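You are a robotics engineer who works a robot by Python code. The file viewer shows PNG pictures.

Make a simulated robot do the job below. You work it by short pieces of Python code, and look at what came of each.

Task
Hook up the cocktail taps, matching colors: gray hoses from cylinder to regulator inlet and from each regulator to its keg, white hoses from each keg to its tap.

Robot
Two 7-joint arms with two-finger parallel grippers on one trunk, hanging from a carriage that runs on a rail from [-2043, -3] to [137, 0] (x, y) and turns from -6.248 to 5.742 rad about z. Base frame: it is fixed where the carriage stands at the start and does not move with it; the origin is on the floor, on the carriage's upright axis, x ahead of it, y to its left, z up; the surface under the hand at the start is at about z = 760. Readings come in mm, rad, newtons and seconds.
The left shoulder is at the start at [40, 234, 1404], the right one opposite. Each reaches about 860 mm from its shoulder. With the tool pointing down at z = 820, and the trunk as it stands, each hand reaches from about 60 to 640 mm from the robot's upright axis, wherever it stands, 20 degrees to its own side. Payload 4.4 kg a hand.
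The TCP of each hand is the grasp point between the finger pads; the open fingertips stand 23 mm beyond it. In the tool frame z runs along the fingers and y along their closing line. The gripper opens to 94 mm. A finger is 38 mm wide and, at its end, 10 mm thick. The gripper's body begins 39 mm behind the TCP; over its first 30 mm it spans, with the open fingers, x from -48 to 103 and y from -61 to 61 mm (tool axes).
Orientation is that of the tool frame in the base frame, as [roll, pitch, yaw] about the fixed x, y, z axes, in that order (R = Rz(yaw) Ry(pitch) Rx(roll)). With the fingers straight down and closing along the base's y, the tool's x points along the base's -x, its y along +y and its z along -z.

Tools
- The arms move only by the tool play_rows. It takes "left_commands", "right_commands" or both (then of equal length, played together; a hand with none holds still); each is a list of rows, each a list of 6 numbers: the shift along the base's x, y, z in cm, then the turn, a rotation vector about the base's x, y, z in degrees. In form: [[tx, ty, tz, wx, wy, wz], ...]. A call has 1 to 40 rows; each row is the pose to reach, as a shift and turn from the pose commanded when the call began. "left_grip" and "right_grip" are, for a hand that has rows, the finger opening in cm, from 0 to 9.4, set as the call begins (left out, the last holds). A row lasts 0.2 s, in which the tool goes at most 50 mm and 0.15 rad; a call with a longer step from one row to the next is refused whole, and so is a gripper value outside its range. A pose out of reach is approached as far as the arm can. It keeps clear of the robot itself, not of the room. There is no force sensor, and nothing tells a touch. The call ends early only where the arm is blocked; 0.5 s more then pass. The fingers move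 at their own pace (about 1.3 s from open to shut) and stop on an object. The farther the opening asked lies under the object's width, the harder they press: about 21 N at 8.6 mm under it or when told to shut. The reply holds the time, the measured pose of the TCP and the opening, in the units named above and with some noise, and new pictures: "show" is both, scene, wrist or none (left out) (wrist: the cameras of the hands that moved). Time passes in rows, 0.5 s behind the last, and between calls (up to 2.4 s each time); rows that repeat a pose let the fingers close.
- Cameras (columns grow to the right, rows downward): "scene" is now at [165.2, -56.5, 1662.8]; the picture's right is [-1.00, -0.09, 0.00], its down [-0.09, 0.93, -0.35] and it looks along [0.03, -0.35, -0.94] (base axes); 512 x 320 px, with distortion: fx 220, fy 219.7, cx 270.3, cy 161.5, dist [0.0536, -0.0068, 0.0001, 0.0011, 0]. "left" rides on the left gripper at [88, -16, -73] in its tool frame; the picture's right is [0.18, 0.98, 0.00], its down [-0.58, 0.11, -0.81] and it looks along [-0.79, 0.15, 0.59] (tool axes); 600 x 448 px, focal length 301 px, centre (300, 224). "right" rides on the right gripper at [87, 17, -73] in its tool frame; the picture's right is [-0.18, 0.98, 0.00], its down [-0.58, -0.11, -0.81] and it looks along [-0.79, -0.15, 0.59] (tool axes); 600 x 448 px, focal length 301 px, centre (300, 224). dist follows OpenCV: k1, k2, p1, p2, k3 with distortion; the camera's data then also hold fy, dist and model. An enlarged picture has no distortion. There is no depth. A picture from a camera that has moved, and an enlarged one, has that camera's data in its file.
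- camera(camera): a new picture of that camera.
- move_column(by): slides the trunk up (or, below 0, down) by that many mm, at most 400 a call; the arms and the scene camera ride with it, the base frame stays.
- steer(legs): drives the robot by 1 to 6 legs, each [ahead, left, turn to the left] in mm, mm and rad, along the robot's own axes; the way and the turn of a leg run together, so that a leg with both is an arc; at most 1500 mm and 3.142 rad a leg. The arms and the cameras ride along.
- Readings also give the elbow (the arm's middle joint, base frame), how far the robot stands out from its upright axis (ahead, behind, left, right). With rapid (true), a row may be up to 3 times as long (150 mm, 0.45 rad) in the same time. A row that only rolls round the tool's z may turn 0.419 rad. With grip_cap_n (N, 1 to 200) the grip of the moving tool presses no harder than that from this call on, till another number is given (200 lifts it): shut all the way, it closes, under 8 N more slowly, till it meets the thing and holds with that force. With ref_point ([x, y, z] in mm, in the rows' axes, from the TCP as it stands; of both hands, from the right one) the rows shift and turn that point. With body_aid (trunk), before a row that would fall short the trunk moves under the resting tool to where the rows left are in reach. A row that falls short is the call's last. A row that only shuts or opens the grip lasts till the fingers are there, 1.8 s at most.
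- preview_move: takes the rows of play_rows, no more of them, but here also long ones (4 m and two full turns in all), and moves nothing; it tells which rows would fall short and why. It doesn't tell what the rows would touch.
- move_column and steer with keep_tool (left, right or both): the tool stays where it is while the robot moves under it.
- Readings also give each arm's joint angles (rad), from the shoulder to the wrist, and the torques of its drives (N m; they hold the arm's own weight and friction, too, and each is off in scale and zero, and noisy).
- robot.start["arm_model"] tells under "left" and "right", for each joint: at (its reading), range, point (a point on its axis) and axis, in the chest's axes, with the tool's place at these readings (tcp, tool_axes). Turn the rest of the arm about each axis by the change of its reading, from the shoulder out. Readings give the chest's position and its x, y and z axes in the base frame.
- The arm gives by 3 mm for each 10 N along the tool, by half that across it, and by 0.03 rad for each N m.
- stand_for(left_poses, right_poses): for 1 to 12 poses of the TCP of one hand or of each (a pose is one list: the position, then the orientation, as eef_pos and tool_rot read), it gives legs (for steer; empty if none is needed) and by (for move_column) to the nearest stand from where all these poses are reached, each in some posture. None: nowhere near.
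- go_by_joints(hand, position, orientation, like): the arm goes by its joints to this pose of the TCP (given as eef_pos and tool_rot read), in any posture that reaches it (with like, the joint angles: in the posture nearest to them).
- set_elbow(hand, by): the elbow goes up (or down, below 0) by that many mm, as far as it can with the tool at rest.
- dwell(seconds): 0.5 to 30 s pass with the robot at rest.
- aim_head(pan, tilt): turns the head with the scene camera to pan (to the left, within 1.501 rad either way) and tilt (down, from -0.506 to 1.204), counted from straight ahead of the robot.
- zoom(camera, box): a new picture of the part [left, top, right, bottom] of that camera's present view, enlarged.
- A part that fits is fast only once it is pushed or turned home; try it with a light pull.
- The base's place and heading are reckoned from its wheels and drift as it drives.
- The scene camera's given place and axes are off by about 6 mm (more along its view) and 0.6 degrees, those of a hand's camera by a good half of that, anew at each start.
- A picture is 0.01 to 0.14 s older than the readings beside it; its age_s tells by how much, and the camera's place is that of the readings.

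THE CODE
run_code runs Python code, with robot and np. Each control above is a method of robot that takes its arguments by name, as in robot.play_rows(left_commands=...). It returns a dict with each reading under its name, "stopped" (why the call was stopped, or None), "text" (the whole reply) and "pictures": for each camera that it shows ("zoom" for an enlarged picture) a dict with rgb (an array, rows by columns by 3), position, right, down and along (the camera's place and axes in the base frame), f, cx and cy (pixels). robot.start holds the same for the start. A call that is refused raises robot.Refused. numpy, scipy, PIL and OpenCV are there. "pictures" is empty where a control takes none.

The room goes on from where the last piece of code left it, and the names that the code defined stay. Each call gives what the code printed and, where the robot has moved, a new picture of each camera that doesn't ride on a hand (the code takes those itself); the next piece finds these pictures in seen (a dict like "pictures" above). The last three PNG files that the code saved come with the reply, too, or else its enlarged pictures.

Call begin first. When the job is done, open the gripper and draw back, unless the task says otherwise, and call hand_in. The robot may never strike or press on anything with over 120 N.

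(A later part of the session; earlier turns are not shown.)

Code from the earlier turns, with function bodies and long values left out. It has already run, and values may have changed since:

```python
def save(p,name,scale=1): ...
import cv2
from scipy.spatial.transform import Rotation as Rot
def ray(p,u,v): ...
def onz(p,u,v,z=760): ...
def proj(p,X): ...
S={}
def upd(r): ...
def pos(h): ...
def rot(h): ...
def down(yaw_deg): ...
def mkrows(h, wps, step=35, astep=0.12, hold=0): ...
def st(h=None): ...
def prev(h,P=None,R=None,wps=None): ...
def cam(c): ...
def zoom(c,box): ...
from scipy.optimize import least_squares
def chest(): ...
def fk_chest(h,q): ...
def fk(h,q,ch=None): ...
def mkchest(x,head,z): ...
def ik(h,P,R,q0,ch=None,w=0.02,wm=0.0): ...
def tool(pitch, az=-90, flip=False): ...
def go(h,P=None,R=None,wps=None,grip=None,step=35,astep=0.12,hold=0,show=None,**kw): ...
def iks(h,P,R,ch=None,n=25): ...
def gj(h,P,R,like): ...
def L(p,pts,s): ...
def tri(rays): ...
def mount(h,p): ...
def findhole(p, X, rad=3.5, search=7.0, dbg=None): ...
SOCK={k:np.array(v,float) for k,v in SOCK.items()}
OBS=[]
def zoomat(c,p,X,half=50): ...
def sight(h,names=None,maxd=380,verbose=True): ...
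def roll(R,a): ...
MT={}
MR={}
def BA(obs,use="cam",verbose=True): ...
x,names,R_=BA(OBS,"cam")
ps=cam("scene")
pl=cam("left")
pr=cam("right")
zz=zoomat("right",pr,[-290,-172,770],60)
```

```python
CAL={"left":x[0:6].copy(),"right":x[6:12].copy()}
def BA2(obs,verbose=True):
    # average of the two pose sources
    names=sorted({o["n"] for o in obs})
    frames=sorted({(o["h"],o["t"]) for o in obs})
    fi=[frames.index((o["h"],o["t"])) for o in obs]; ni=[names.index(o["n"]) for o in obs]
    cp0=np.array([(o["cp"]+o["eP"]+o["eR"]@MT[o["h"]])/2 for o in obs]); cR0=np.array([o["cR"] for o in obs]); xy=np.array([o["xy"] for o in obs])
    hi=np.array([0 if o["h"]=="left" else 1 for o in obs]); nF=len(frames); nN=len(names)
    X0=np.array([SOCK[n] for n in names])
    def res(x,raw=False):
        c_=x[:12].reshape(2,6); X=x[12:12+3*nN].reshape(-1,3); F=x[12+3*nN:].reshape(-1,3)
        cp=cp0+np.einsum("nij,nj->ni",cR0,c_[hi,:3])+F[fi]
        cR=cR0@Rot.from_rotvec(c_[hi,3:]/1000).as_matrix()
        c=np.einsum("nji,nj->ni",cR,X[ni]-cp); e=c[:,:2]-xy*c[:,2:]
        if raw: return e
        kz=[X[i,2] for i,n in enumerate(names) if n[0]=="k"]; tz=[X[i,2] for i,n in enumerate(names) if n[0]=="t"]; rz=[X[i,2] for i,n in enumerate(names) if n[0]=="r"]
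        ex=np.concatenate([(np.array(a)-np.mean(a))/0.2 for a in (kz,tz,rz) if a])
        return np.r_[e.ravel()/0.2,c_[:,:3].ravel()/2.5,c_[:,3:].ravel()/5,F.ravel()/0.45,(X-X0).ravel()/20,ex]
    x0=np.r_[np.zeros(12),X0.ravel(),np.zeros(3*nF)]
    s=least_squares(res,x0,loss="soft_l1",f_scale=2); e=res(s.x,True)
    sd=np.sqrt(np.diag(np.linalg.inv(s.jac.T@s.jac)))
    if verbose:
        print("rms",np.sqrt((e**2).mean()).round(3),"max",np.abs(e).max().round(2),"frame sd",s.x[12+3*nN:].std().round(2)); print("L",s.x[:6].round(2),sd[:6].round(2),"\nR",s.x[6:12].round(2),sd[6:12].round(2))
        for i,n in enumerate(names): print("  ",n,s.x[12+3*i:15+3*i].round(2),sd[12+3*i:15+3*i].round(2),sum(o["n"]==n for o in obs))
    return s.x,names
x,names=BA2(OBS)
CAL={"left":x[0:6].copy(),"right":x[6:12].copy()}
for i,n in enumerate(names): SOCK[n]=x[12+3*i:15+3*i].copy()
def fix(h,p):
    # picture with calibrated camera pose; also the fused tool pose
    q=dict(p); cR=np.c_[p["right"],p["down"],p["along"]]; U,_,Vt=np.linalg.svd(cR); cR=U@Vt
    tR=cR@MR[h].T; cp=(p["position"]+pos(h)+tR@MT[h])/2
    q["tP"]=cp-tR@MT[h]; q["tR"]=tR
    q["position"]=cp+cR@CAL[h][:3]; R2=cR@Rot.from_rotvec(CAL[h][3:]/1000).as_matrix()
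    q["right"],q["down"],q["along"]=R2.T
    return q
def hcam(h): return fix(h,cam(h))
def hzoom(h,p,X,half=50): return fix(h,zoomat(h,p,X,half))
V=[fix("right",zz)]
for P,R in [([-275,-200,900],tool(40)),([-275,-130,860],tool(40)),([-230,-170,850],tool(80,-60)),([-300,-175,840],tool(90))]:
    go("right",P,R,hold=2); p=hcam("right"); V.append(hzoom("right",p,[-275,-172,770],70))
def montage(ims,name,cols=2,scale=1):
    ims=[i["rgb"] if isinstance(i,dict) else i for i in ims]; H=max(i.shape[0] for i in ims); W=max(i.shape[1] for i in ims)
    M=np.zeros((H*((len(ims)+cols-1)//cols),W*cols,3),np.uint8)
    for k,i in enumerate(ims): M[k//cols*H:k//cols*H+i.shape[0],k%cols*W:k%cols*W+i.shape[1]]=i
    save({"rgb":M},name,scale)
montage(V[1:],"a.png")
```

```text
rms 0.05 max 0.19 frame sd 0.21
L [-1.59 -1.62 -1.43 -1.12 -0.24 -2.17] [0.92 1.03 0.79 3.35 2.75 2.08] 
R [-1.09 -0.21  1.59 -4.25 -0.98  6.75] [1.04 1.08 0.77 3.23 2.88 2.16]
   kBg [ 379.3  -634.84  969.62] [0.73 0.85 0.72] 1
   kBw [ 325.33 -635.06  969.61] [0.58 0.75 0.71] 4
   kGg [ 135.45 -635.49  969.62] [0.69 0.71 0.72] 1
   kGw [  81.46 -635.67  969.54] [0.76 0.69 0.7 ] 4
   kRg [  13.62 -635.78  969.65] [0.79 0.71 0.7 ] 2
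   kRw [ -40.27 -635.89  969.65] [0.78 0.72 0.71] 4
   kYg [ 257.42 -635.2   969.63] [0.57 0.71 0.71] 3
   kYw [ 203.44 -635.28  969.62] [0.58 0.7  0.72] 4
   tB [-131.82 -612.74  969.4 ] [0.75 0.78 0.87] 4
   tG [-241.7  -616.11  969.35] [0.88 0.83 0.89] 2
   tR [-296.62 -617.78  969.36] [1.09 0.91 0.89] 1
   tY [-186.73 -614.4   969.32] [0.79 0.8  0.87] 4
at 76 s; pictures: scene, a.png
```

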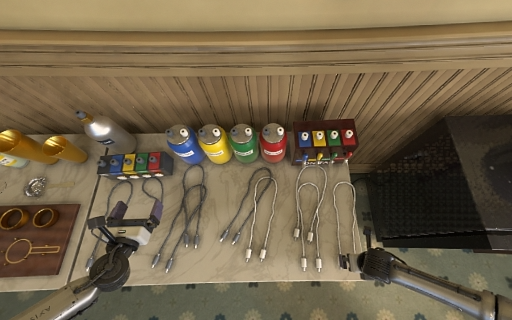

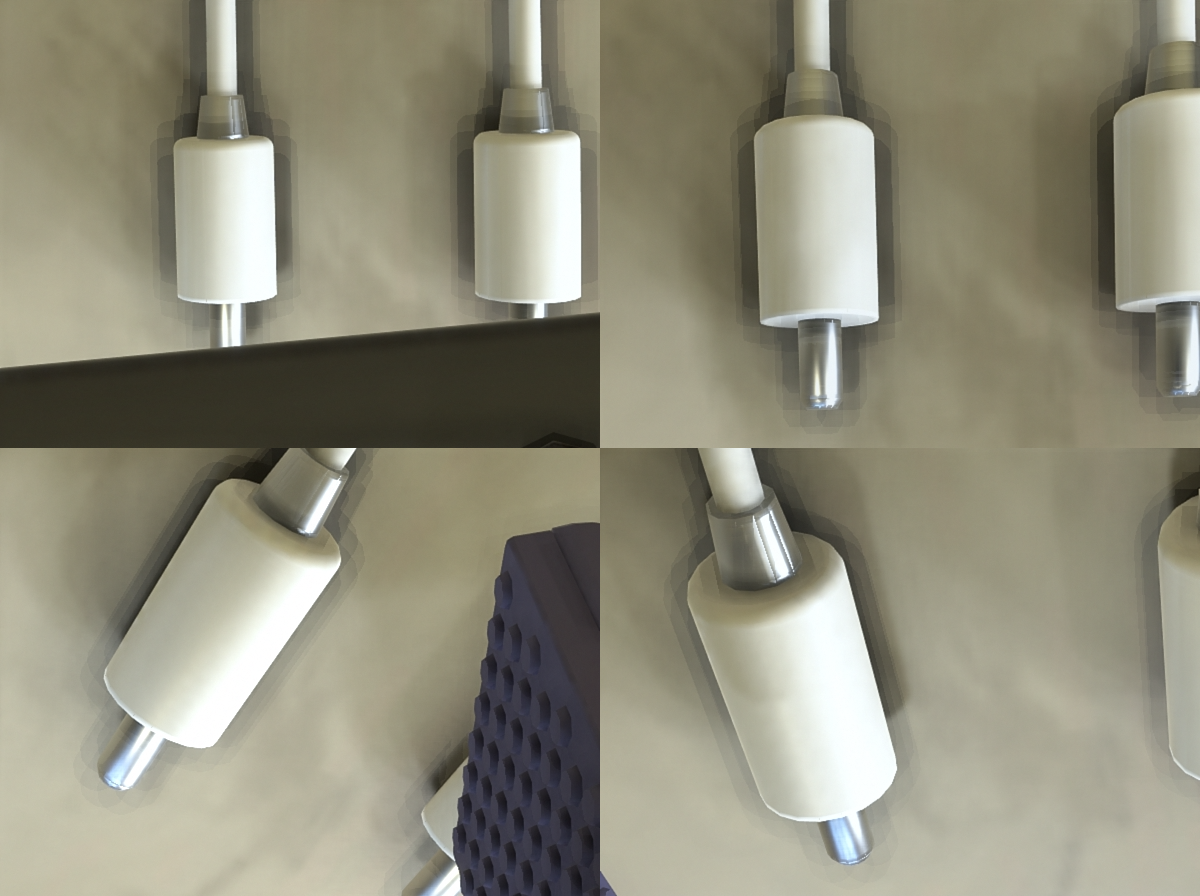

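```python
from scipy.ndimage import map_coordinates
DIM=dict(rb=9.7,lb=31.5,rp=3.2,lp=14.5,rr=1.6)
def projN(p,X):
    d=X-p["position"]; z=d@p["along"]
    return np.stack([p["cx"]+p["f"]*(d@p["right"])/z,p["cy"]+p["f"]*(d@p["down"])/z],-1)
def plug_sil(p,F,a,D=None,pin=True):
    # F front-face centre, a unit axis toward the pin. returns 3D silhouette points, tangents, tags
    D=D or DIM; C=p["position"]-F; h=C@a; w=C-h*a; dist=np.linalg.norm(w); e1=w/dist; e2=np.cross(a,e1)
    P=[];T=[];G=[]
    def side(r,ss,tag):
        th=np.arccos(r/dist)
        for sg in(-1,1):
            n=np.cos(th)*e1+sg*np.sin(th)*e2
            for s in ss: P.append(F+s*a+r*n);T.append(a);G.append(tag if sg<0 else tag+"+")
    def arc(r,s,ths,tag):
        for t in ths:
            P.append(F+s*a+r*(np.cos(t)*e1+np.sin(t)*e2));T.append(-np.sin(t)*e1+np.cos(t)*e2);G.append(tag)
    side(D["rb"],np.linspace(-D["lb"]+3,-1.5,14),"s")
    arc(D["rb"],0,np.radians(np.r_[np.linspace(-75,-28,7),np.linspace(28,75,7),-12,0,12]),"f")
    # rounded back rim (torus silhouette)
    back=h<-D["lb"]
    for t in np.radians(np.r_[np.linspace(105,138,4),-np.linspace(105,138,4)] if back else np.r_[np.linspace(40,70,4),-np.linspace(40,70,4)]):
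        n=np.cos(t)*e1+np.sin(t)*e2; c=F+(-D["lb"]+D["rr"])*a+(D["rb"]-D["rr"])*n; tg=np.cross(a,n)
        m=np.cross(tg,p["position"]-c); m/=np.linalg.norm(m)
        if m@(n-a)<0: m=-m
        P.append(c+D["rr"]*m);T.append(tg);G.append("b")
    if pin:
        side(D["rp"],D["lp"]-np.array([2.5,3.5,4.5]),"p")
        for t in np.radians([-20,0,20]):
            t=t if h<D["lp"] else t+np.pi
            n=np.cos(t)*e1+np.sin(t)*e2; c=F+(D["lp"]-1.5)*a+(D["rp"]-1.5)*n; tg=np.cross(a,n)
            m=np.cross(tg,p["position"]-c); m/=np.linalg.norm(m)
            if m@a<0: m=-m
            P.append(c+1.5*m);T.append(tg);G.append("t")
    return np.array(P),np.array(T),np.array(G)
def sil2d(p,F,a,D=None,pin=True):
    P,T,G=plug_sil(p,F,a,D,pin); U=projN(p,P); t=projN(p,P+0.05*T)-U; t/=np.linalg.norm(t,axis=1)[:,None]
    return U,np.c_[-t[:,1],t[:,0]],G
def prep(p,sig=1.0):
    k="g%.1f"%sig
    if k not in p:
        lab=cv2.cvtColor(p["rgb"],cv2.COLOR_RGB2LAB).astype(np.float32); lab[...,1:]*=2.5
        p[k]=cv2.GaussianBlur(lab,(0,0),sig)
    return p[k]
def samp(im,U):
    sh=U.shape[:-1]; U=(U.reshape(-1,2)-0.5).astype(np.float32)
    return cv2.remap(im,U[:,0:1].copy(),U[:,1:2].copy(),cv2.INTER_LINEAR,borderMode=cv2.BORDER_REPLICATE).reshape(*sh,3)
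def edges(p,U,N,win):
    im=prep(p); ts=np.arange(-win-1,win+1.01,0.5); v=samp(im,U[:,None]+ts[None,:,None]*N[:,None])
    g=np.linalg.norm(v[:,4:]-v[:,:-4],axis=2); tt=ts[2:-2]; gw=g*np.exp(-0.5*(tt/win)**2)
    i=gw.argmax(1); return U+tt[i][:,None]*N, g[np.arange(len(i)),i]
def axis(yaw,el=0): return np.array([np.cos(yaw)*np.cos(el),np.sin(yaw)*np.cos(el),np.sin(el)])
def fit_edges(views,model,x0,prior,wins=(8,5,3,2),pin=True,drop=()):
    x=np.array(x0,float); x0=x.copy(); prior=np.array(prior,float)
    for win in wins:
        obs=[]
        for p in views:
            U,N,G=sil2d(p,*model(x,p),pin=pin); E,g=edges(p,U,N,win)
            H,W=p["rgb"].shape[:2]; w=np.clip(g/15,0,1)*((U[:,0]>3)&(U[:,0]<W-3)&(U[:,1]>3)&(U[:,1]<H-3))*~np.isin(G,drop)
            obs.append((E,N,w))
        def f(x): return np.concatenate([((sil2d(p,*model(x,p),pin=pin)[0]-E)*N).sum(1)*w for p,(E,N,w) in zip(views,obs)]+[(x-x0)/prior])
        s=least_squares(f,x,loss="soft_l1",f_scale=0.7,x_scale=prior); x=s.x
    return x,np.median(np.abs(s.fun[:-len(x)]))
def draw(p,F,a,D=None,extra=()):
    im=p["rgb"].copy(); U,N,G=sil2d(p,F,a,D)
    for u in U: cv2.circle(im,(int(u[0]*8-4),int(u[1]*8-4)),12,(255,0,0),-1,cv2.LINE_AA,3)
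    for X in extra:
        u=projN(p,np.array(X)); cv2.circle(im,(int(u[0]*8-4),int(u[1]*8-4)),14,(0,255,0),-1,cv2.LINE_AA,3)
    return im
F0,e=tri([ray(V[1],227,301),ray(V[2],819,320) if 0 else ray(V[2],219,319),ray(V[3],155,268),ray(V[4],232,337)]); print(F0,e)
def mdl(x,p): return x[:3],axis(x[3],x[4]),dict(rb=x[5],lb=x[6],rp=x[7],lp=x[8],rr=1.6)
xx,e=fit_edges(V,mdl,np.r_[F0,np.pi/2,0,9.7,31.5,3.2,14.5],[5,5,5,.2,.05,1,2,1,2],wins=(14,10,6,4,3,2)); print(xx,e)
montage([draw(p,*mdl(xx,p)) for p in V[1:]],"a.png")
```

```text
[-260.03744218 -158.83404898  770.7204218 ] [0.7, 0.7, 0.8, 1.3]
[-260.00115077 -157.75890676  768.45618955    1.47669611    0.01409411    9.53172557   31.78116326    2.06533411   12.07693164] 0.31079831493877186
at 76 s; pictures: a.png
```

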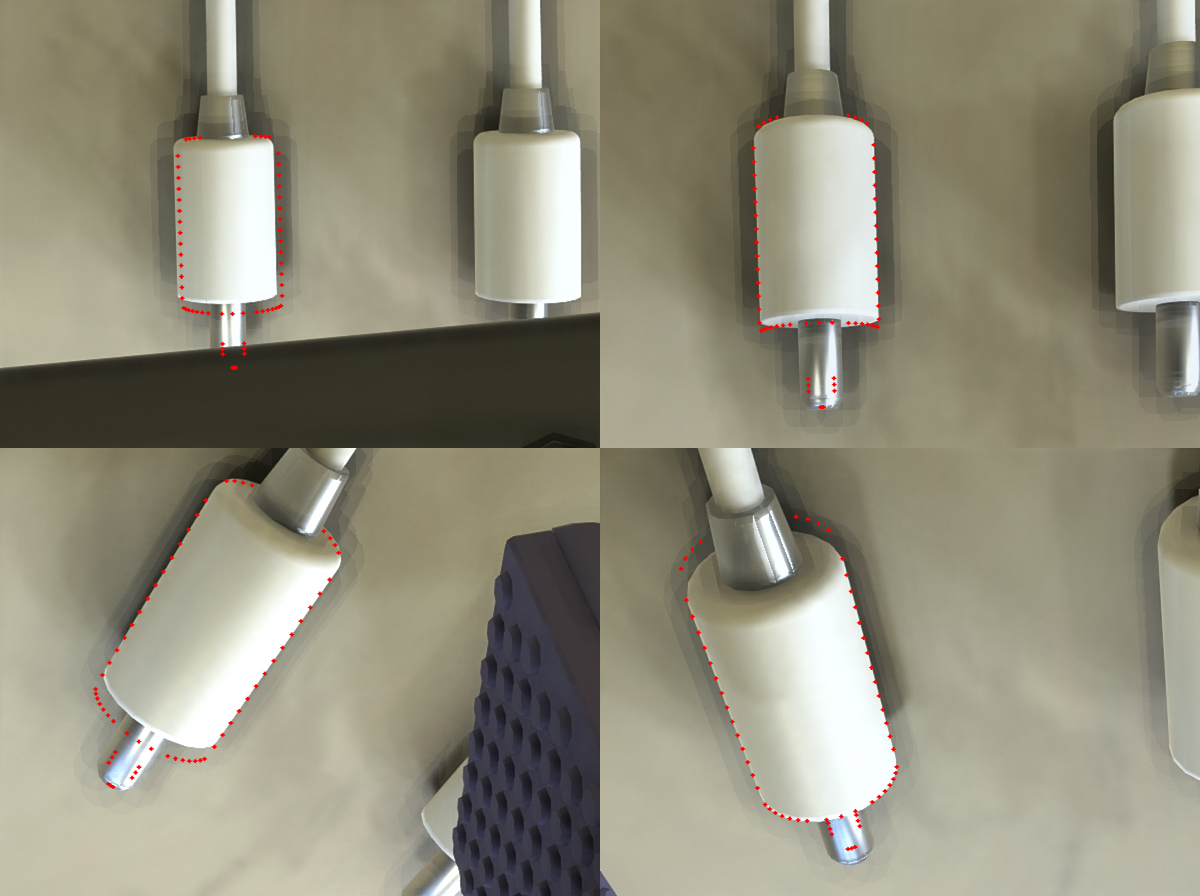

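```python
DIM=dict(rb=9.5,lb=31.5,rp=3.4,lp=14.0,rr=1.6)
def coarse(p,F,yaw,z,rng_=6,dy=0.15):
    im=prep(p,2.0); best=(-1,)
    for yw in yaw+np.arange(-dy,dy+1e-6,0.04):
        a=axis(yw); F0=np.array([F[0],F[1],z]); c=F0-a*15; P,T,G=plug_sil(p,F0,a,pin=False); U,N,G=sil2d(p,F0,a,pin=False)
        gs=np.arange(-rng_,rng_+0.01,0.5); D=np.array([[i,j,0] for i in gs for j in gs])
        UU=projN(p,P[None]+D[:,None]); sc=np.zeros(len(D))
        for k in range(0,len(D),300):
            u=UU[k:k+300]; g=np.linalg.norm(samp(im,u+2.5*N)-samp(im,u-2.5*N),axis=2); sc[k:k+300]=np.sqrt(np.minimum(g,80)).mean(1)
        i=sc.argmax()
        if sc[i]>best[0]: best=(sc[i],F0+D[i],yw)
    return best
def fit_table(p,F,yaw,z,rng_=6,dy=0.15):
    sc,F,yw=coarse(p,F,yaw,z,rng_,dy)
    xx,e=fit_edges([p],lambda x,p:(np.array([x[0],x[1],z]),axis(x[2]),DIM),[F[0],F[1],yw],[3,3,.2],wins=(6,4,3,2),pin=False)
    return np.array([xx[0],xx[1],z]),xx[2],e
rays=[];ims=[]
for p in V:
    F,yw,e=fit_table(p,[-260,-158],1.477,769.5,4,0.04); d=F-p["position"]; rays.append((p["position"],d/np.linalg.norm(d)))
    xx,e2=fit_edges([p],lambda x,p:(x[:3],axis(x[3]),DIM),np.r_[F,yw],[3,3,3,.2],wins=(4,3,2),pin=False)
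    print(F.round(2),round(yw,3),round(e,2),"| free z",xx.round(2),round(e2,2)); ims.append(draw(p,F,axis(yw)))
print(tri(rays)); montage(ims[1:],"a.png")
```

```text
[-259.16 -159.08  769.5 ] 1.471 0.04 | free z [-259.09 -158.8   769.1     1.47] 0.03
[-259.39 -160.01  769.5 ] 1.473 0.04 | free z [-259.25 -159.81  768.46    1.47] 0.03
[-260.15 -157.46  769.5 ] 1.472 0.5 | free z [-259.88 -157.95  767.5     1.47] 0.07
[-259.75 -160.74  769.5 ] 1.474 0.37 | free z [-260.08 -160.19  768.48    1.47] 0.06
[-260.38 -158.54  769.5 ] 1.469 0.02 | free z [-260.32 -158.4   769.33    1.47] 0.02
(array([-259.71082713, -158.7834968 ,  768.32973035]), [0.8, 1.1, 1.2, 1.4, 1.0])
at 76 s; pictures: a.png
```

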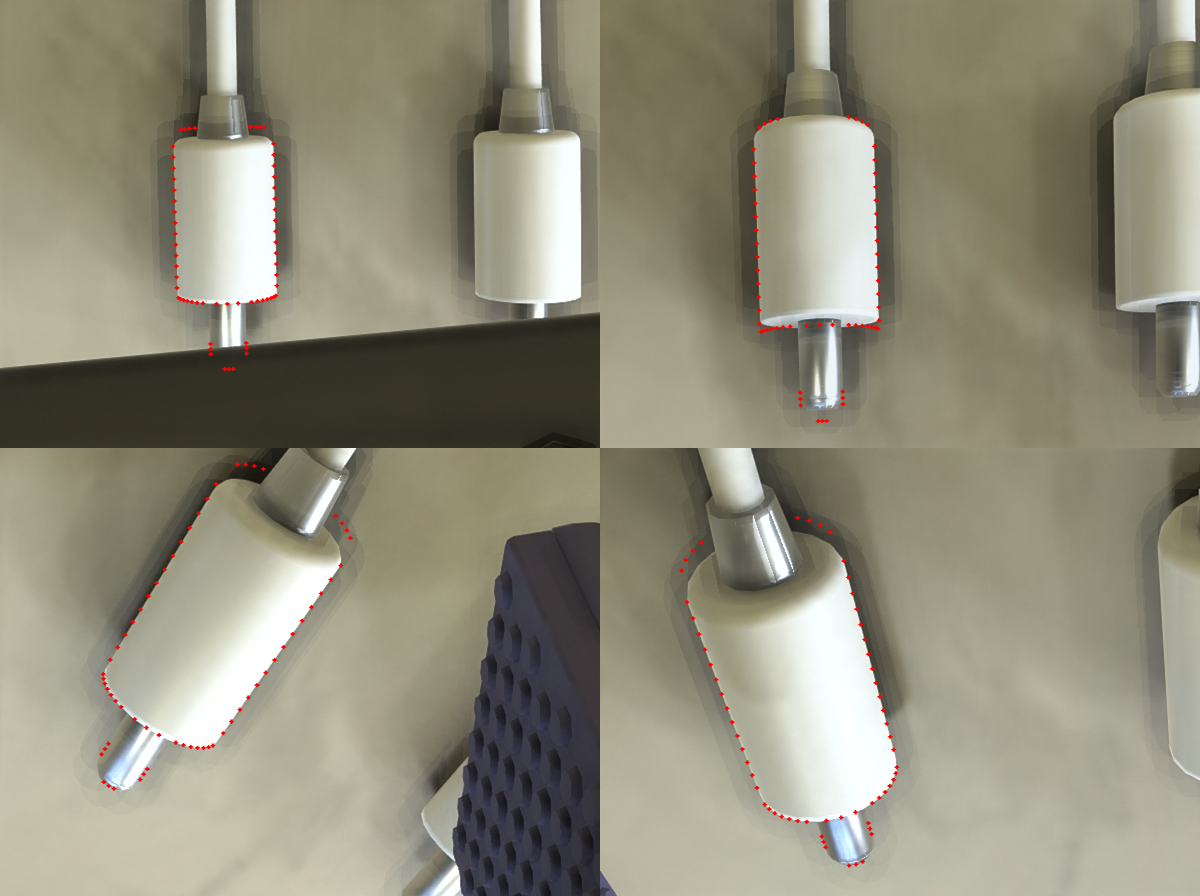

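```python
DIM=dict(rb=9.5,lb=29.8,rp=3.4,lp=14.0,rr=1.6)
import inspect
_old=plug_sil
def plug_sil(p,F,a,D=None,pin=True):
    D=D or DIM; P,T,G=_old(p,F,a,D,pin)
    if (p["position"]-F)@a>0:
        m=G=="f"; P[m]=2*F-P[m]
    return P,T,G
def rel(h,dP=(0,0,0),dR=(0,0,0),n=1,hold=2,grip=None,**kw):
    rows=[[float(v) for v in np.r_[np.array(dP)/10*(i+1)/n,np.degrees(dR)*(i+1)/n]] for i in range(n)]; rows+=[rows[-1]]*hold
    a={h+"_commands":rows}
    if grip is not None: a[h+"_grip"]=grip/10
    r=robot.play_rows(**a,**kw); upd(r); return r
ZP=769.3; GX=24.0; GZ=15.0
def grasp_pose(F,yaw):
    R=tool(90,np.degrees(yaw)+180); return F-axis(yaw)*GX+[0,0,GZ],R
def intool(p,X): return p["tR"].T@(X-p["tP"])
h="right"; F=np.array([-259.7,-159,ZP]); yaw=1.472
P,R=grasp_pose(F,yaw); go(h,P+[0,0,25],R,grip=42,hold=4)
p=hcam(h); z=hzoom(h,p,F-axis(yaw)*10,80); F,yaw,e=fit_table(z,F,yaw,ZP,4,0.04); print(F,yaw,e,intool(z,F),z["tR"].T@axis(yaw)); st(h)
montage([p,draw(z,F,axis(yaw))],"a.png")
```

```text
[-259.66491405 -158.61608626  769.3       ] 1.467365910545521 0.48505218697555386 [-25.81380238   0.62742682  39.74954569] [-0.99998981 -0.0041712  -0.00172683]
right [-261.3 -183.9  808. ] [180.   -0.1 -95.5] grip 41.6 q [0.07, 0.813, -1.248, 1.723, 0.363, -0.983, -1.922] elbow [-485.3, -63.7, 1174.1]
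at 77 s; pictures: scene, a.png
```

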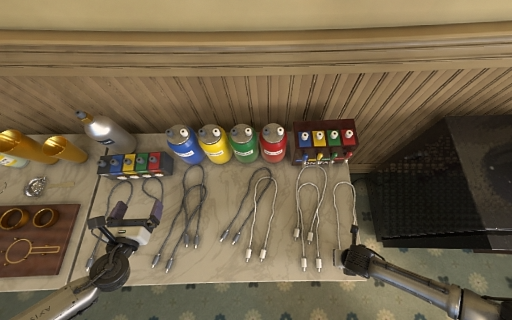

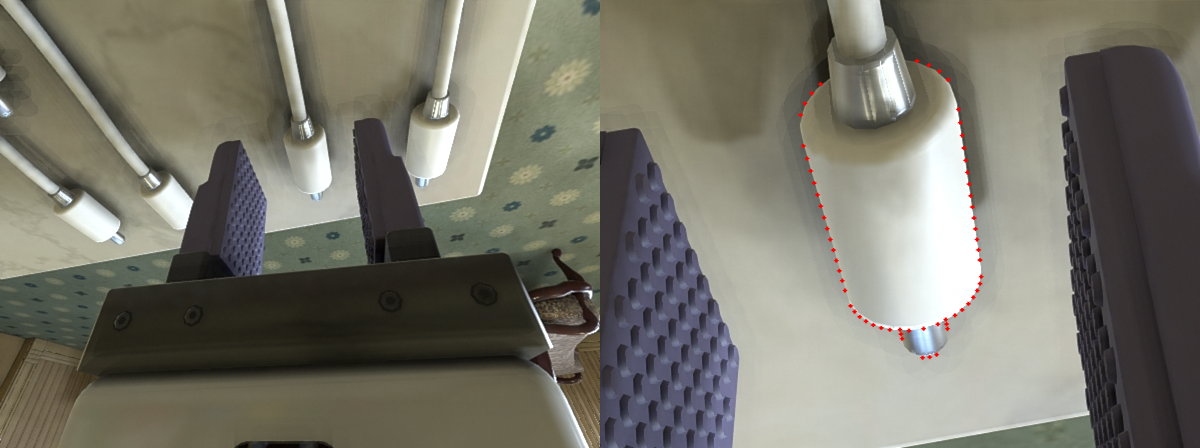

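```python
for c in [(19,-20.8,23),(-19,-20.8,23),(19,20.8,23),(-19,20.8,23)]:
    print(c,projN(z,z["tP"]+z["tR"]@np.array(c)).round())
P,R=grasp_pose(F,yaw); dP=P-z["tP"]; dR=(R*Rot.from_matrix(z["tR"]).inv()).as_rotvec(); print(dP,dR)
rel(h,dP+[0,0,3],dR,n=3,hold=2)
p=hcam(h); z=hzoom(h,p,F-axis(yaw)*10,80); F1,yaw1,e=fit_table(z,F,yaw,ZP,2,0.04); print(F1,yaw1,e,intool(z,F1),z["tR"].T@axis(yaw1)); st(h); print(S[h+"_joint torques"])
montage([p,draw(z,F1,axis(yaw1))],"a.png")
```

```text
(19, -20.8, 23) [ 41. 121.]
(-19, -20.8, 23) [143. 360.]
(19, 20.8, 23) [455.  53.]
(-19, 20.8, 23) [472. 317.]
[ -0.52271152   1.80590063 -24.79457771] [ 0.00179325  0.00053597 -0.0041706 ]
[-259.93634678 -159.673413    769.3       ] 1.4687341337814912 0.4808946869531123 [-23.31111653  -0.509975    18.84460544] [-0.9999796  -0.00615315 -0.00171487]
right [-263.4 -182.5  788.6] [180.   -0.1 -95.5] grip 41.6 q [0.068, 0.778, -1.257, 1.641, 0.356, -0.934, -1.932] elbow [-478.7, -63.2, 1166.5]
[4.44, 6.7, 2.13, 4.9, -0.02, -0.06, 0.02]
at 78 s; pictures: scene, a.png
```

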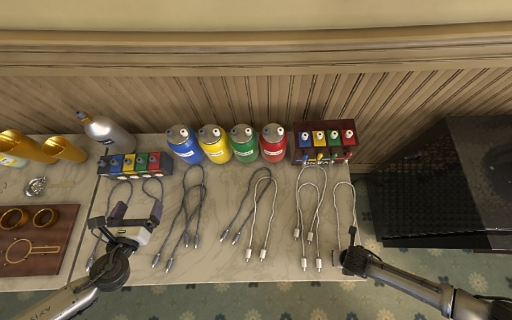

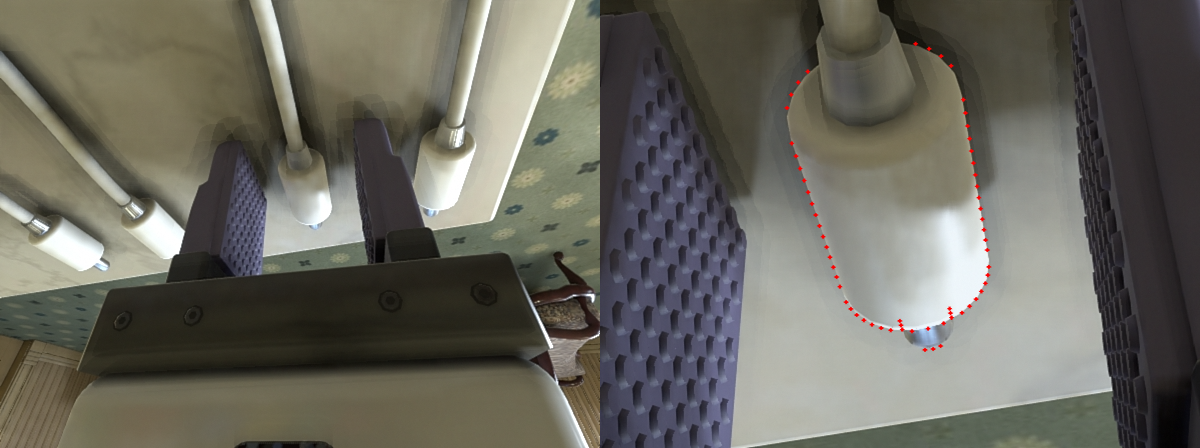

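```python
rel(h,[0.3,-0.3,-3.4],hold=2)
p=hcam(h); z=hzoom(h,p,F-axis(yaw)*10,80); F1,yaw1,e=fit_table(z,F,yaw,ZP,2,0.04); print(F1,yaw1,e,intool(z,F1),z["tR"].T@axis(yaw1)); print(S[h+"_joint torques"])
rel(h,hold=0,grip=0); rel(h,hold=1); st(h)
def ttool(p):
    # the picture, expressed in the tool frame
    q=dict(p); q["position"]=intool(p,p["position"])
    for k in("right","down","along"): q[k]=p["tR"].T@p[k]
    return q
def hand_model(x,p=None): return np.array(x[:3]),np.array([-np.cos(x[3]),0,np.sin(x[3])]),DIM
def handzoom(h):
    z=fix(h,zoom(h,[225,135,375,247])); return z
z0=handzoom(h); t0=ttool(z0)
xx,e=fit_edges([t0],hand_model,[-23.5,0,15.3,0],[3,1,3,0.1],wins=(10,6,4,3,2),pin=False); print(xx,e)
im0=draw(t0,*hand_model(xx))
rel(h,[0,0,40],n=2,hold=2); z1_=handzoom(h); t1=ttool(z1_)
xx1,e=fit_edges([t1],hand_model,xx,[3,1,3,0.1],wins=(10,6,4,3,2),pin=False); print(xx1,e); st(h)
montage([z0,im0,z1_,draw(t1,*hand_model(xx1))],"a.png")
```

```text
[-259.19031475 -159.71814995  769.3       ] 1.4678546886234662 0.4738399627876444 [-23.29308987   1.10718326  15.88880764] [-0.99998169 -0.0057302  -0.00194714]
[4.07, 7.65, 2.05, 4.82, 0.11, -0.05, -0.05]
right [-259.7 -182.7  784.7] [-179.9   -0.1  -95.5] grip 17.7 q [0.068, 0.77, -1.258, 1.628, 0.354, -0.929, -1.934] elbow [-472.1, -66.0, 1164.7]
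[-23.87636168   0.17579209  16.53340681   0.01031424] 0.18573135735980664
[-23.88237601   0.07290703  16.53508471   0.01866968] 0.09569025407665302
right [-260.2 -182.3  823.1] [-179.9   -0.1  -95.5] grip 17.7 q [0.051, 0.836, -1.225, 1.785, 0.358, -1.021, -1.916] elbow [-491.4, -60.2, 1178.9]
at 81 s; pictures: scene, a.png
```

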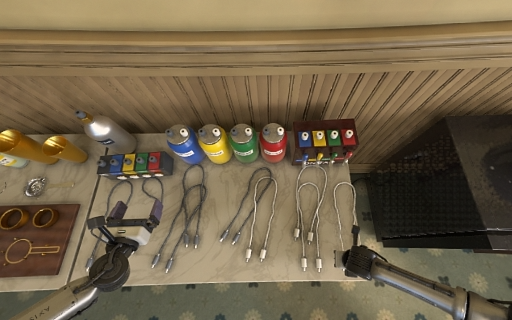

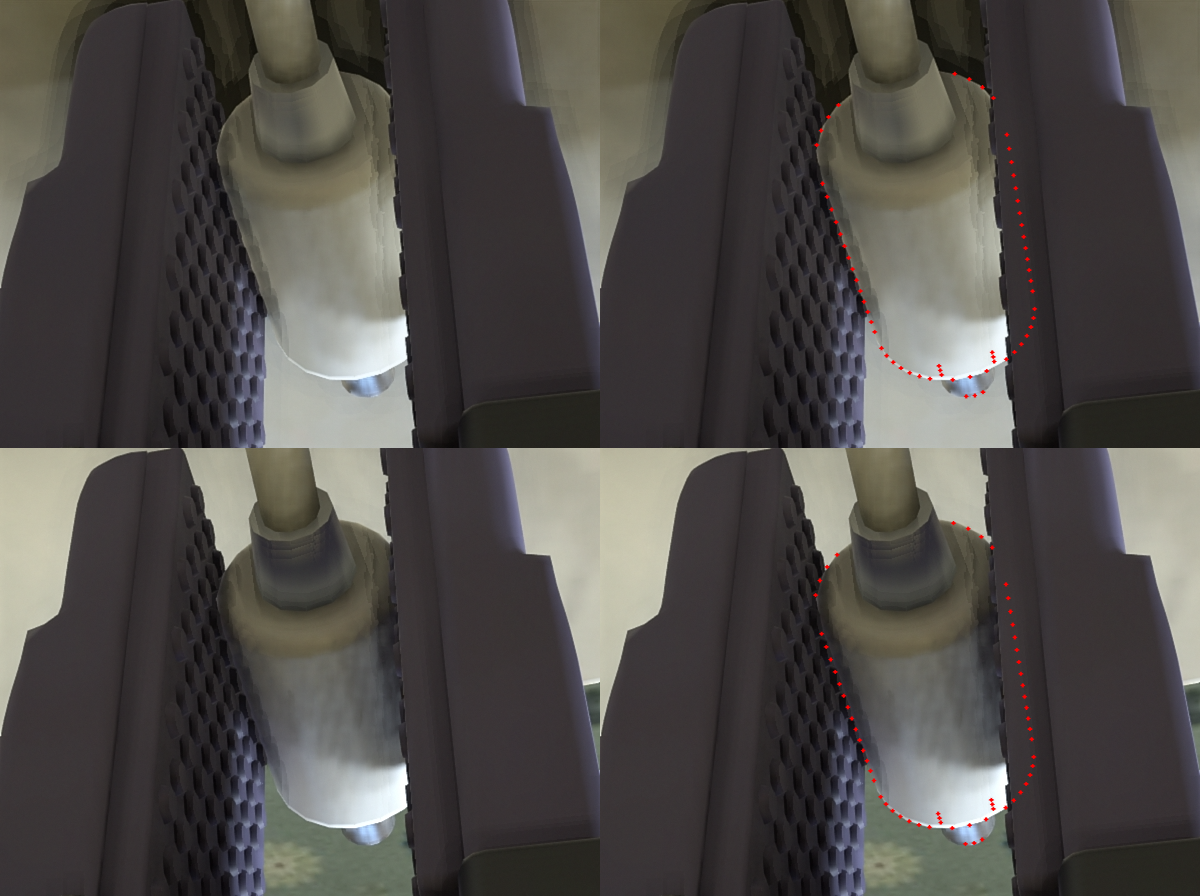

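```python
HX=xx1.copy()
w=[([-260,-230,930],tool(85)),([-240,-400,1030],tool(0))]
prev(h,wps=w+[([-297,-600,1030],tool(0)),([-297,-600,990],tool(0))])
go(h,wps=w,hold=3); st(h)
ps=cam("scene"); save(zoomat("scene",ps,[-240,-400,900],90),"a.png",2); save(cam(h),"b.png")
```

```text
every row is in reach
right [-241.7 -398.4 1031.3] [ -99.5  -89.8 -170.5] grip 17.7 q [0.024, 0.778, -1.004, 1.876, -1.361, -1.012, -1.157] elbow [-481.2, -60.1, 1166.9]
at 86 s; pictures: scene, a.png, b.png
```

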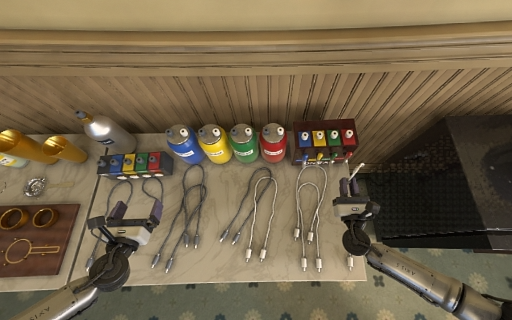

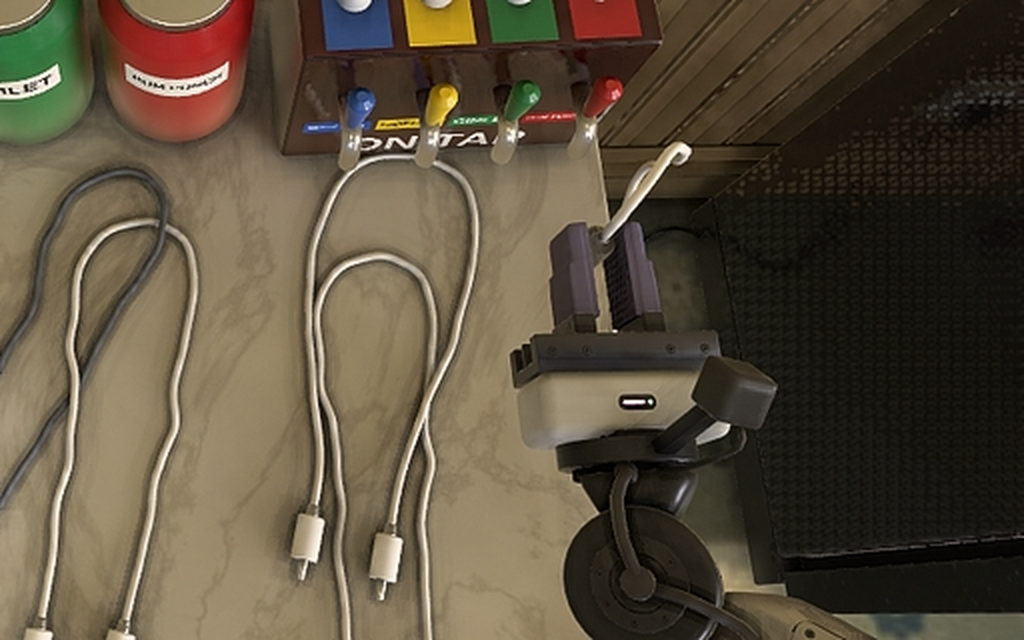

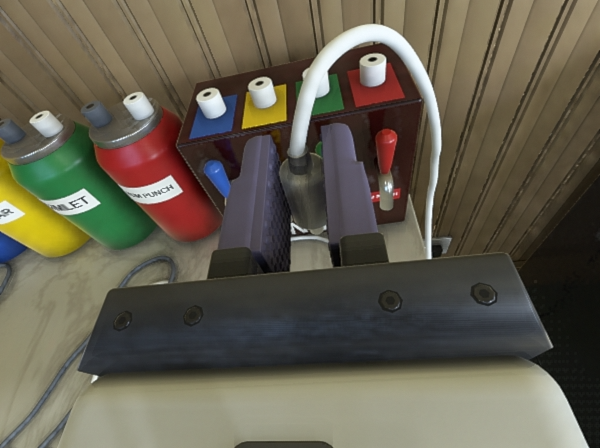

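```python
zs=zoomat("scene",ps,[-240,-400,900],90); p=hcam(h)
print("red handle",tri([ray(zs,610/2,86/2),ray(p,386,133)])); print("blue handle",tri([ray(zs,362/2,97/2),ray(p,210,163)]))
print("hose far",tri([ray(zs,685/2,152/2),ray(p,415,65)]))
print("box corner",tri([ray(zs,662/2,42/2),ray(p,421,98)]))
go(h,[-40,-450,1040],tool(0),hold=3); st(h)
ps=cam("scene"); save(zoomat("scene",ps,[-140,-400,900],90),"a.png",2); save(cam(h),"b.png")
```

```text
red handle (array([-302.4842018 , -548.15089806,  940.77655959]), [4.0, 4.0])
blue handle (array([-138.15437559, -540.17674408,  943.80739909]), [1.8, 1.8])
hose far (array([-297.99475079, -463.50001468, 1044.02392402]), [4.5, 4.5])
box corner (array([-338.03349179, -576.95470152,  949.43889247]), [4.3, 4.3])
right [ -40.6 -450.7 1038.8] [-119.7  -89.8 -150.1] grip 17.7 q [0.182, 0.283, -1.075, 1.653, -1.321, -1.038, -1.478] elbow [-312.9, -116.7, 1092.3]
at 88 s; pictures: scene, a.png, b.png
```

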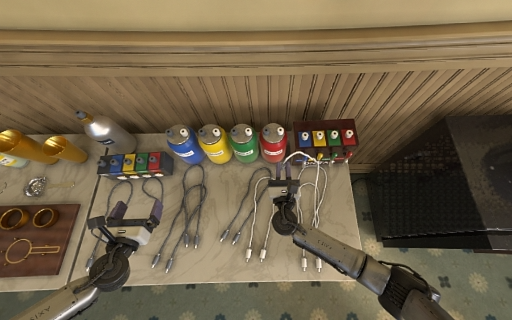

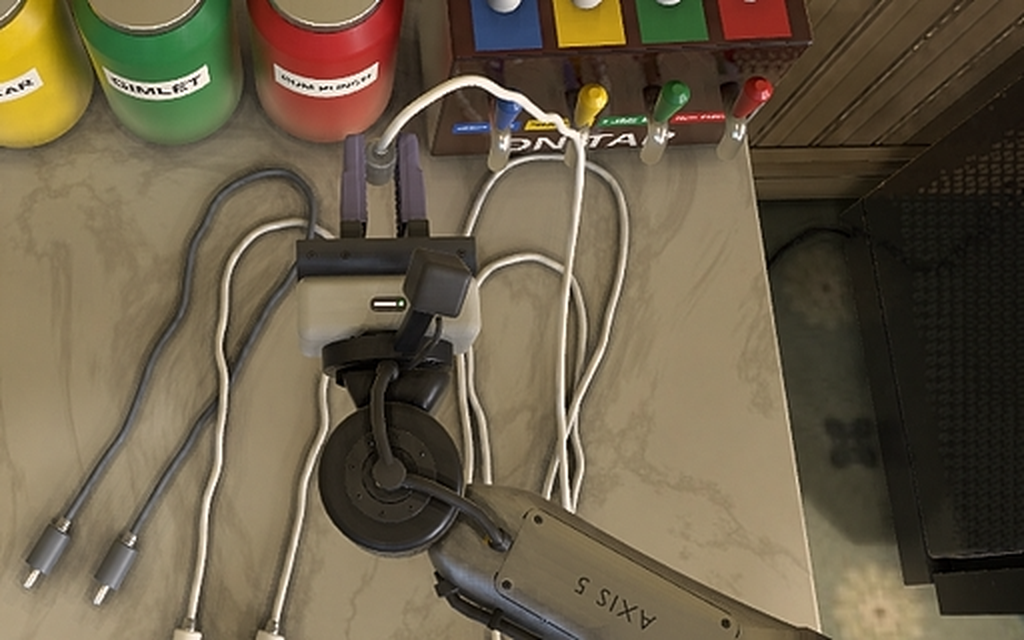

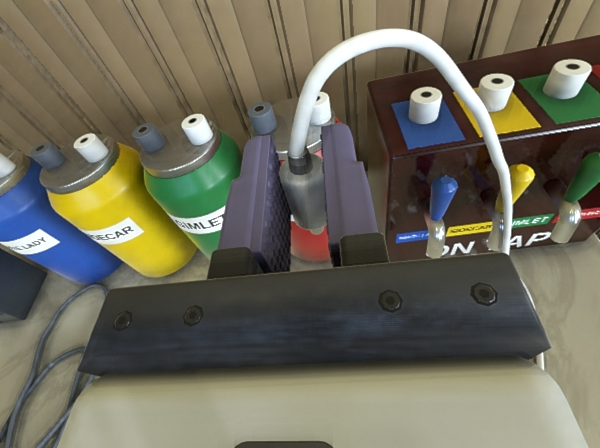

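```python
def ins_pose(Xs,HX,gap,az=-90):
    # tool pose with the pin tip 'gap' above the socket's top, plug axis vertical
    R=tool(-np.degrees(HX[3]),az); F,a,_=hand_model(HX)
    a_=R.apply(a)
    if abs(a_[2]+1)>1e-5: R=tool(np.degrees(HX[3]),az)
    return Xs+[0,0,gap+DIM["lp"]]-R.apply(F),R
P,R=ins_pose(SOCK["kRw"],HX,12); print(P,R.apply(hand_model(HX)[1]))
go(h,wps=[([10,-520,1075],R),([0,P[1],1075],R),(P+[0,0,35],R),(P,R)],step=25,hold=4); st(h)
z=handzoom(h); t=ttool(z); xx,e=fit_edges([t],hand_model,HX,[3,1,3,0.1],wins=(6,4,3,2),pin=False); print(xx,e)
ps=cam("scene"); save(zoomat("scene",ps,[-140,-500,900],90),"a.png",2)
p=hcam(h); z=fix(h,zoom(h,[250,170,370,260])); t=ttool(z)
montage([p,draw(t,*hand_model(xx),extra=[intool(z,SOCK["kRw"])])],"b.png")
```

```text
[ -40.20017583 -619.80616316 1019.83883046] [ 0.  0. -1.]
right [ -40.5 -620.5 1022.3] [163.  -88.9 -73.5] grip 17.7 q [0.501, 0.105, -1.016, 1.093, -1.286, -0.831, -1.255] elbow [-247.6, -231.1, 1132.0]
[-22.76026352   0.34971125  16.03915256   0.04718209] 0.3716496682037312
at 91 s; pictures: scene, a.png, b.png
```

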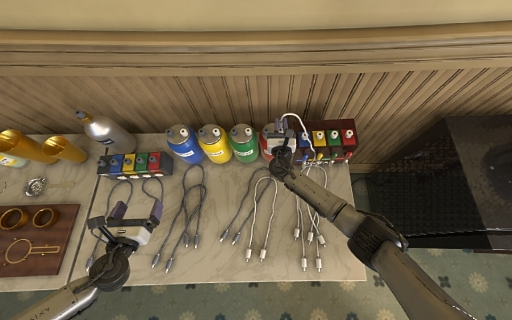

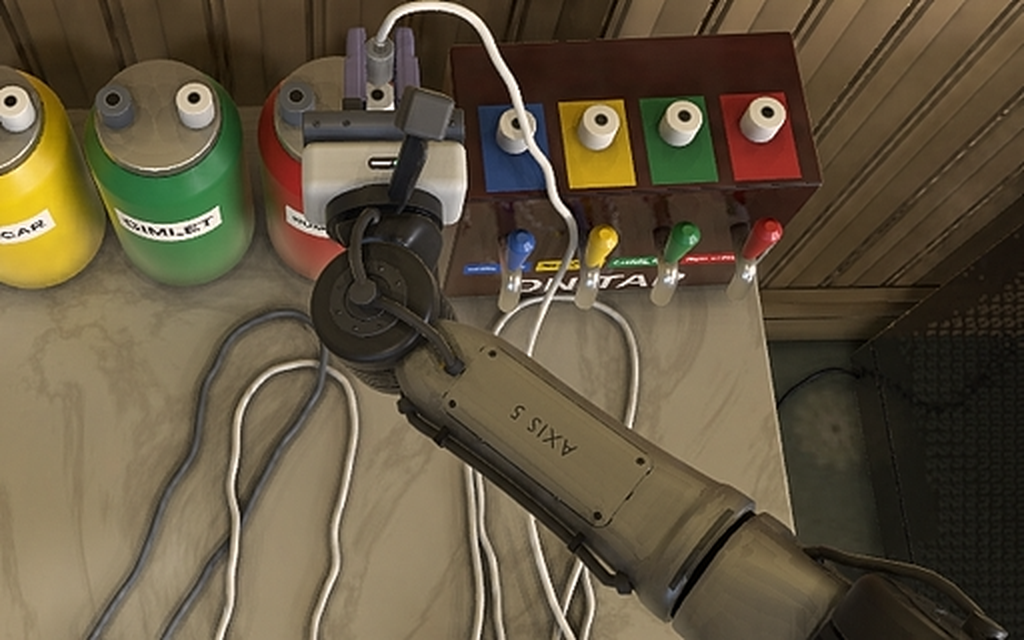

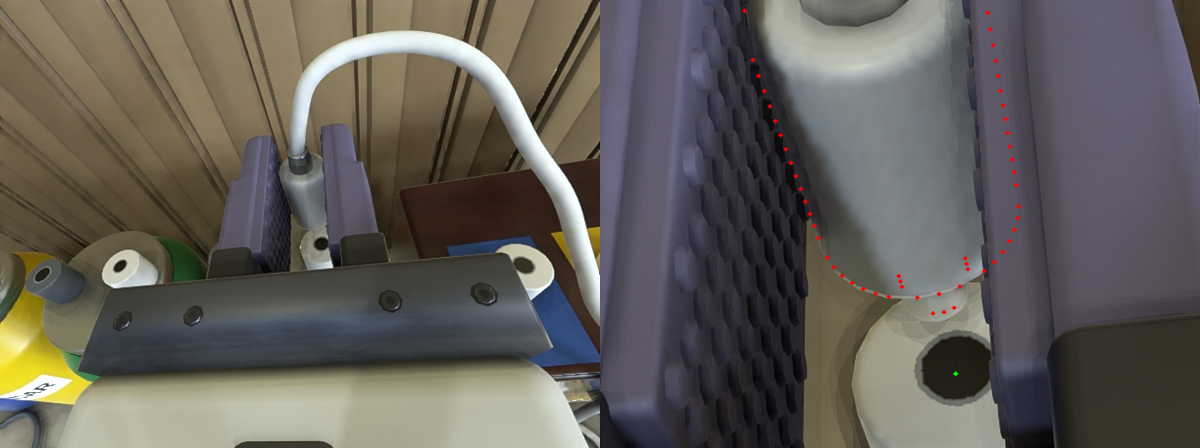

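```python
RH=3.75
def occluded(z,X,HX,gw):
    # by fingers / held plug / gripper body
    C=intool(z,z["position"]); Xt=(X-z["tP"])@z["tR"]; s=np.linspace(0.4,1,150)[None,:,None]; Q=C+(Xt-C)[:,None]*s
    fing=(np.abs(Q[...,0])<20)&(Q[...,2]<24)&(np.abs(Q[...,1])>gw/2-0.8)&(np.abs(Q[...,1])<gw/2+22)
    o=fing.any(1)
    if HX is not None:
        F,a,D=hand_model(HX); d=Q-F; ss=d@a; rr=np.linalg.norm(d-ss[...,None]*a,axis=2)
        o|=(((ss<0.4)&(ss>-30)&(rr<9.9))|((ss>=0)&(ss<14.3)&(rr<3.7))).any(1)
    return o
def fit_hole(z,X,HX,gw,rng_=4):
    th=np.linspace(0,2*np.pi,48,endpoint=False); ring=np.c_[np.cos(th),np.sin(th),0*th]
    im=prep(z,1.0); best=(-1e9,)
    ok=~occluded(z,X+ring*(RH+0.8),HX,gw)
    for rg,stp in((rng_,0.25),(0.6,0.05)):
        gs=np.arange(-rg,rg+1e-6,stp); D=np.array([[i,j,0] for i in gs for j in gs]); sc=[]
        for k in range(0,len(D),400):
            d=D[k:k+400,None]; a=samp(im,projN(z,X+d+ring*(RH+0.3)))[...,0]; b=samp(im,projN(z,X+d+ring*(RH-0.3)))[...,0]; c=samp(im,projN(z,X+d+ring*(RH-1.2)))[...,0]
            sc.append((np.clip((a-b)/(a+b+10),-0.1,0.5)-0.5*np.abs(b-c)/(b+c+10))[:,ok].mean(1))
        sc=np.concatenate(sc); X=X+D[sc.argmax()]
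        ok=~occluded(z,X+ring*(RH+0.6),HX,gw)
    return X,sc.max(),ok.mean()
def drawhole(im,z,X,col=(0,255,0),r=RH):
    th=np.linspace(0,2*np.pi,24,endpoint=False)
    for u in projN(z,X+np.c_[np.cos(th),np.sin(th),0*th]*r): cv2.circle(im,(int(u[0]*8-4),int(u[1]*8-4)),9,col,-1,cv2.LINE_AA,3)
    return im
BOX={"right":[250,165,370,255],"left":[230,165,350,255]}
def look(h,name,HX,rng_=4):
    z=fix(h,zoom(h,BOX[h])); X,sc,vis=fit_hole(z,SOCK[name],HX,S[h+"_grip_width"],rng_)
    F,a,_=hand_model(HX); tip=z["tP"]+z["tR"]@(F+a*DIM["lp"]); ab=z["tR"]@a
    im=drawhole(draw(ttool(z),F,a),z,X); drawhole(im,z,np.r_[tip[:2],X[2]],(0,200,255),0.3)
    print(name,"hole-map",(X-SOCK[name]).round(2),"score %.2f vis %.2f"%(sc,vis),"hole-tip",(X-tip).round(2),"axis",ab.round(3))
    return X-tip,ab,im,z
d,ab,im1,z=look(h,"kRw",HX)
rel(h,[d[0],d[1],d[2]+5],np.cross(ab,[0,0,-1]),hold=3)
d,ab,im2,z=look(h,"kRw",HX); print(S[h+"_joint torques"])
montage([im1,im2],"a.png",scale=1.2)
```

```text
kRw hole-map [ 0.   -0.75  0.  ] score 0.46 vis 0.56 hole-tip [ -0.06  -0.04 -14.51] axis [-0.006 -0.001 -1.   ]
kRw hole-map [0.7  0.55 0.  ] score 0.42 vis 0.38 hole-tip [-0.3   1.22 -3.61] axis [ 0.004 -0.    -1.   ]
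[16.89, -3.81, 3.55, 6.06, -0.57, -0.32, -0.07]
at 92 s; pictures: scene, a.png
```

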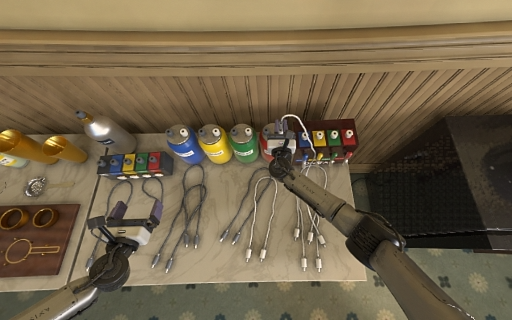

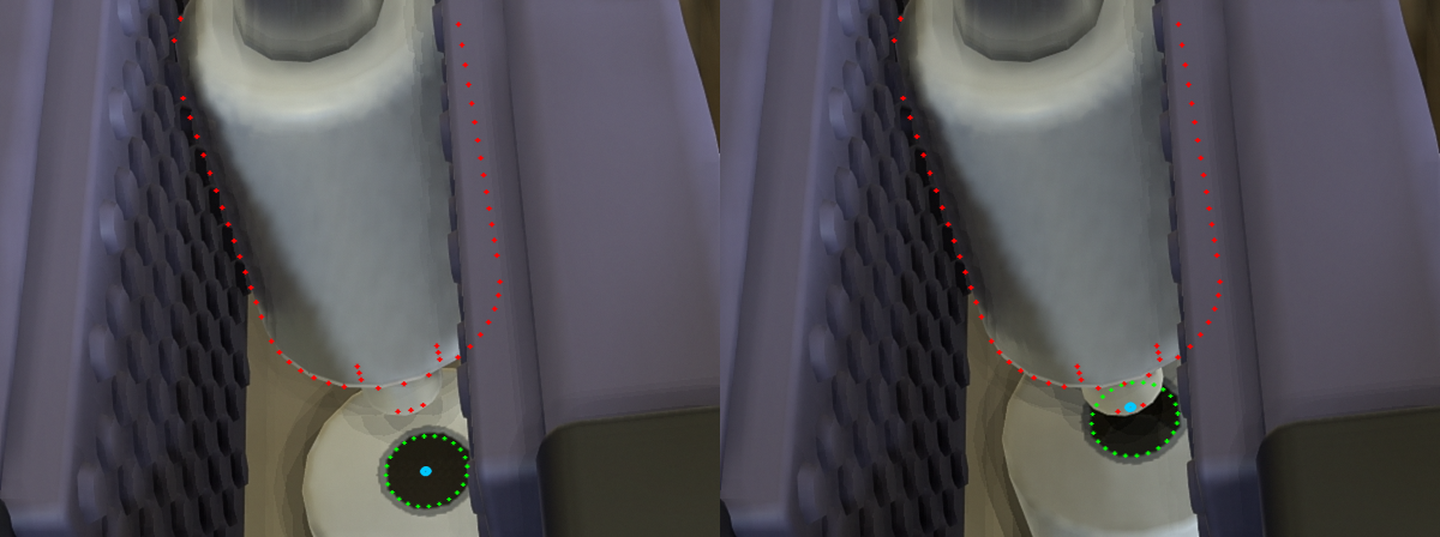

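```python
def jac(h,X):
    q=np.array(S[h+"_joint angles"]); P0,R0,_=fk(h,q); loc=R0.T@(X-P0); J=np.zeros((3,7))
    for i in range(7):
        d=q.copy(); d[i]+=1e-4; P,R,_=fk(h,d); J[:,i]=(P+R@loc-X)/1e-4/1000
    return J
WT=1/np.array([0.6,0.6,0.35,0.35,0.1,0.1,0.06])
def tq(h): return np.array(S[h+"_joint torques"],float)
def force(h,t0,X):
    J=jac(h,X); return -np.linalg.lstsq(J.T*WT[:,None],(tq(h)-t0)*WT,rcond=None)[0]
rel(h,[-0.2,0.6,-1],hold=2); T0=tq(h); ims=[]
for i in range(4):
    d,ab,im,z=look(h,"kRw",HX,2); ims.append(im); print("   F",force(h,T0,SOCK["kRw"]).round(1),(tq(h)-T0).round(2),z["tP"].round(1))
    if i<3: rel(h,[0,0,-2.2],hold=2)
montage(ims,"a.png")
```

```text
kRw hole-map [0.2  0.05 0.  ] score 0.39 vis 0.35 hole-tip [-0.4   0.76 -3.32] axis [ 0.003 -0.    -1.   ]
   F [-0. -0. -0.] [0. 0. 0. 0. 0. 0. 0.] [ -39.6 -620.5 1011.2]
kRw hole-map [0.15 0.8  0.  ] score 0.28 vis 0.33 hole-tip [-0.6   0.89 -1.01] axis [ 0.004 -0.    -1.   ]
   F [ 0.3 -0.3 -0.3] [ 0.01  0.06  0.26  0.21  0.05 -0.05 -0.06] [ -39.5 -619.9 1008.9]
kRw hole-map [0.7  1.45 0.  ] score 0.20 vis 0.35 hole-tip [0.43 1.68 2.66] axis [ 0.002  0.001 -1.   ]
   F [ 0.3 -1.  -0.4] [-0.53  0.34  0.02  0.25  0.   -0.07  0.01] [ -39.9 -620.1 1005.2]
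kRw hole-map [ 0.4  -0.55  0.  ] score 0.23 vis 0.31 hole-tip [0.16 0.74 2.85] axis [ 0.    -0.001 -1.   ]
   F [-2.1  0.7  2.1] [-0.72 -0.72 -0.86  0.16  0.21  0.5  -0.01] [ -39.8 -621.  1005. ]
at 95 s; pictures: scene, a.png
```

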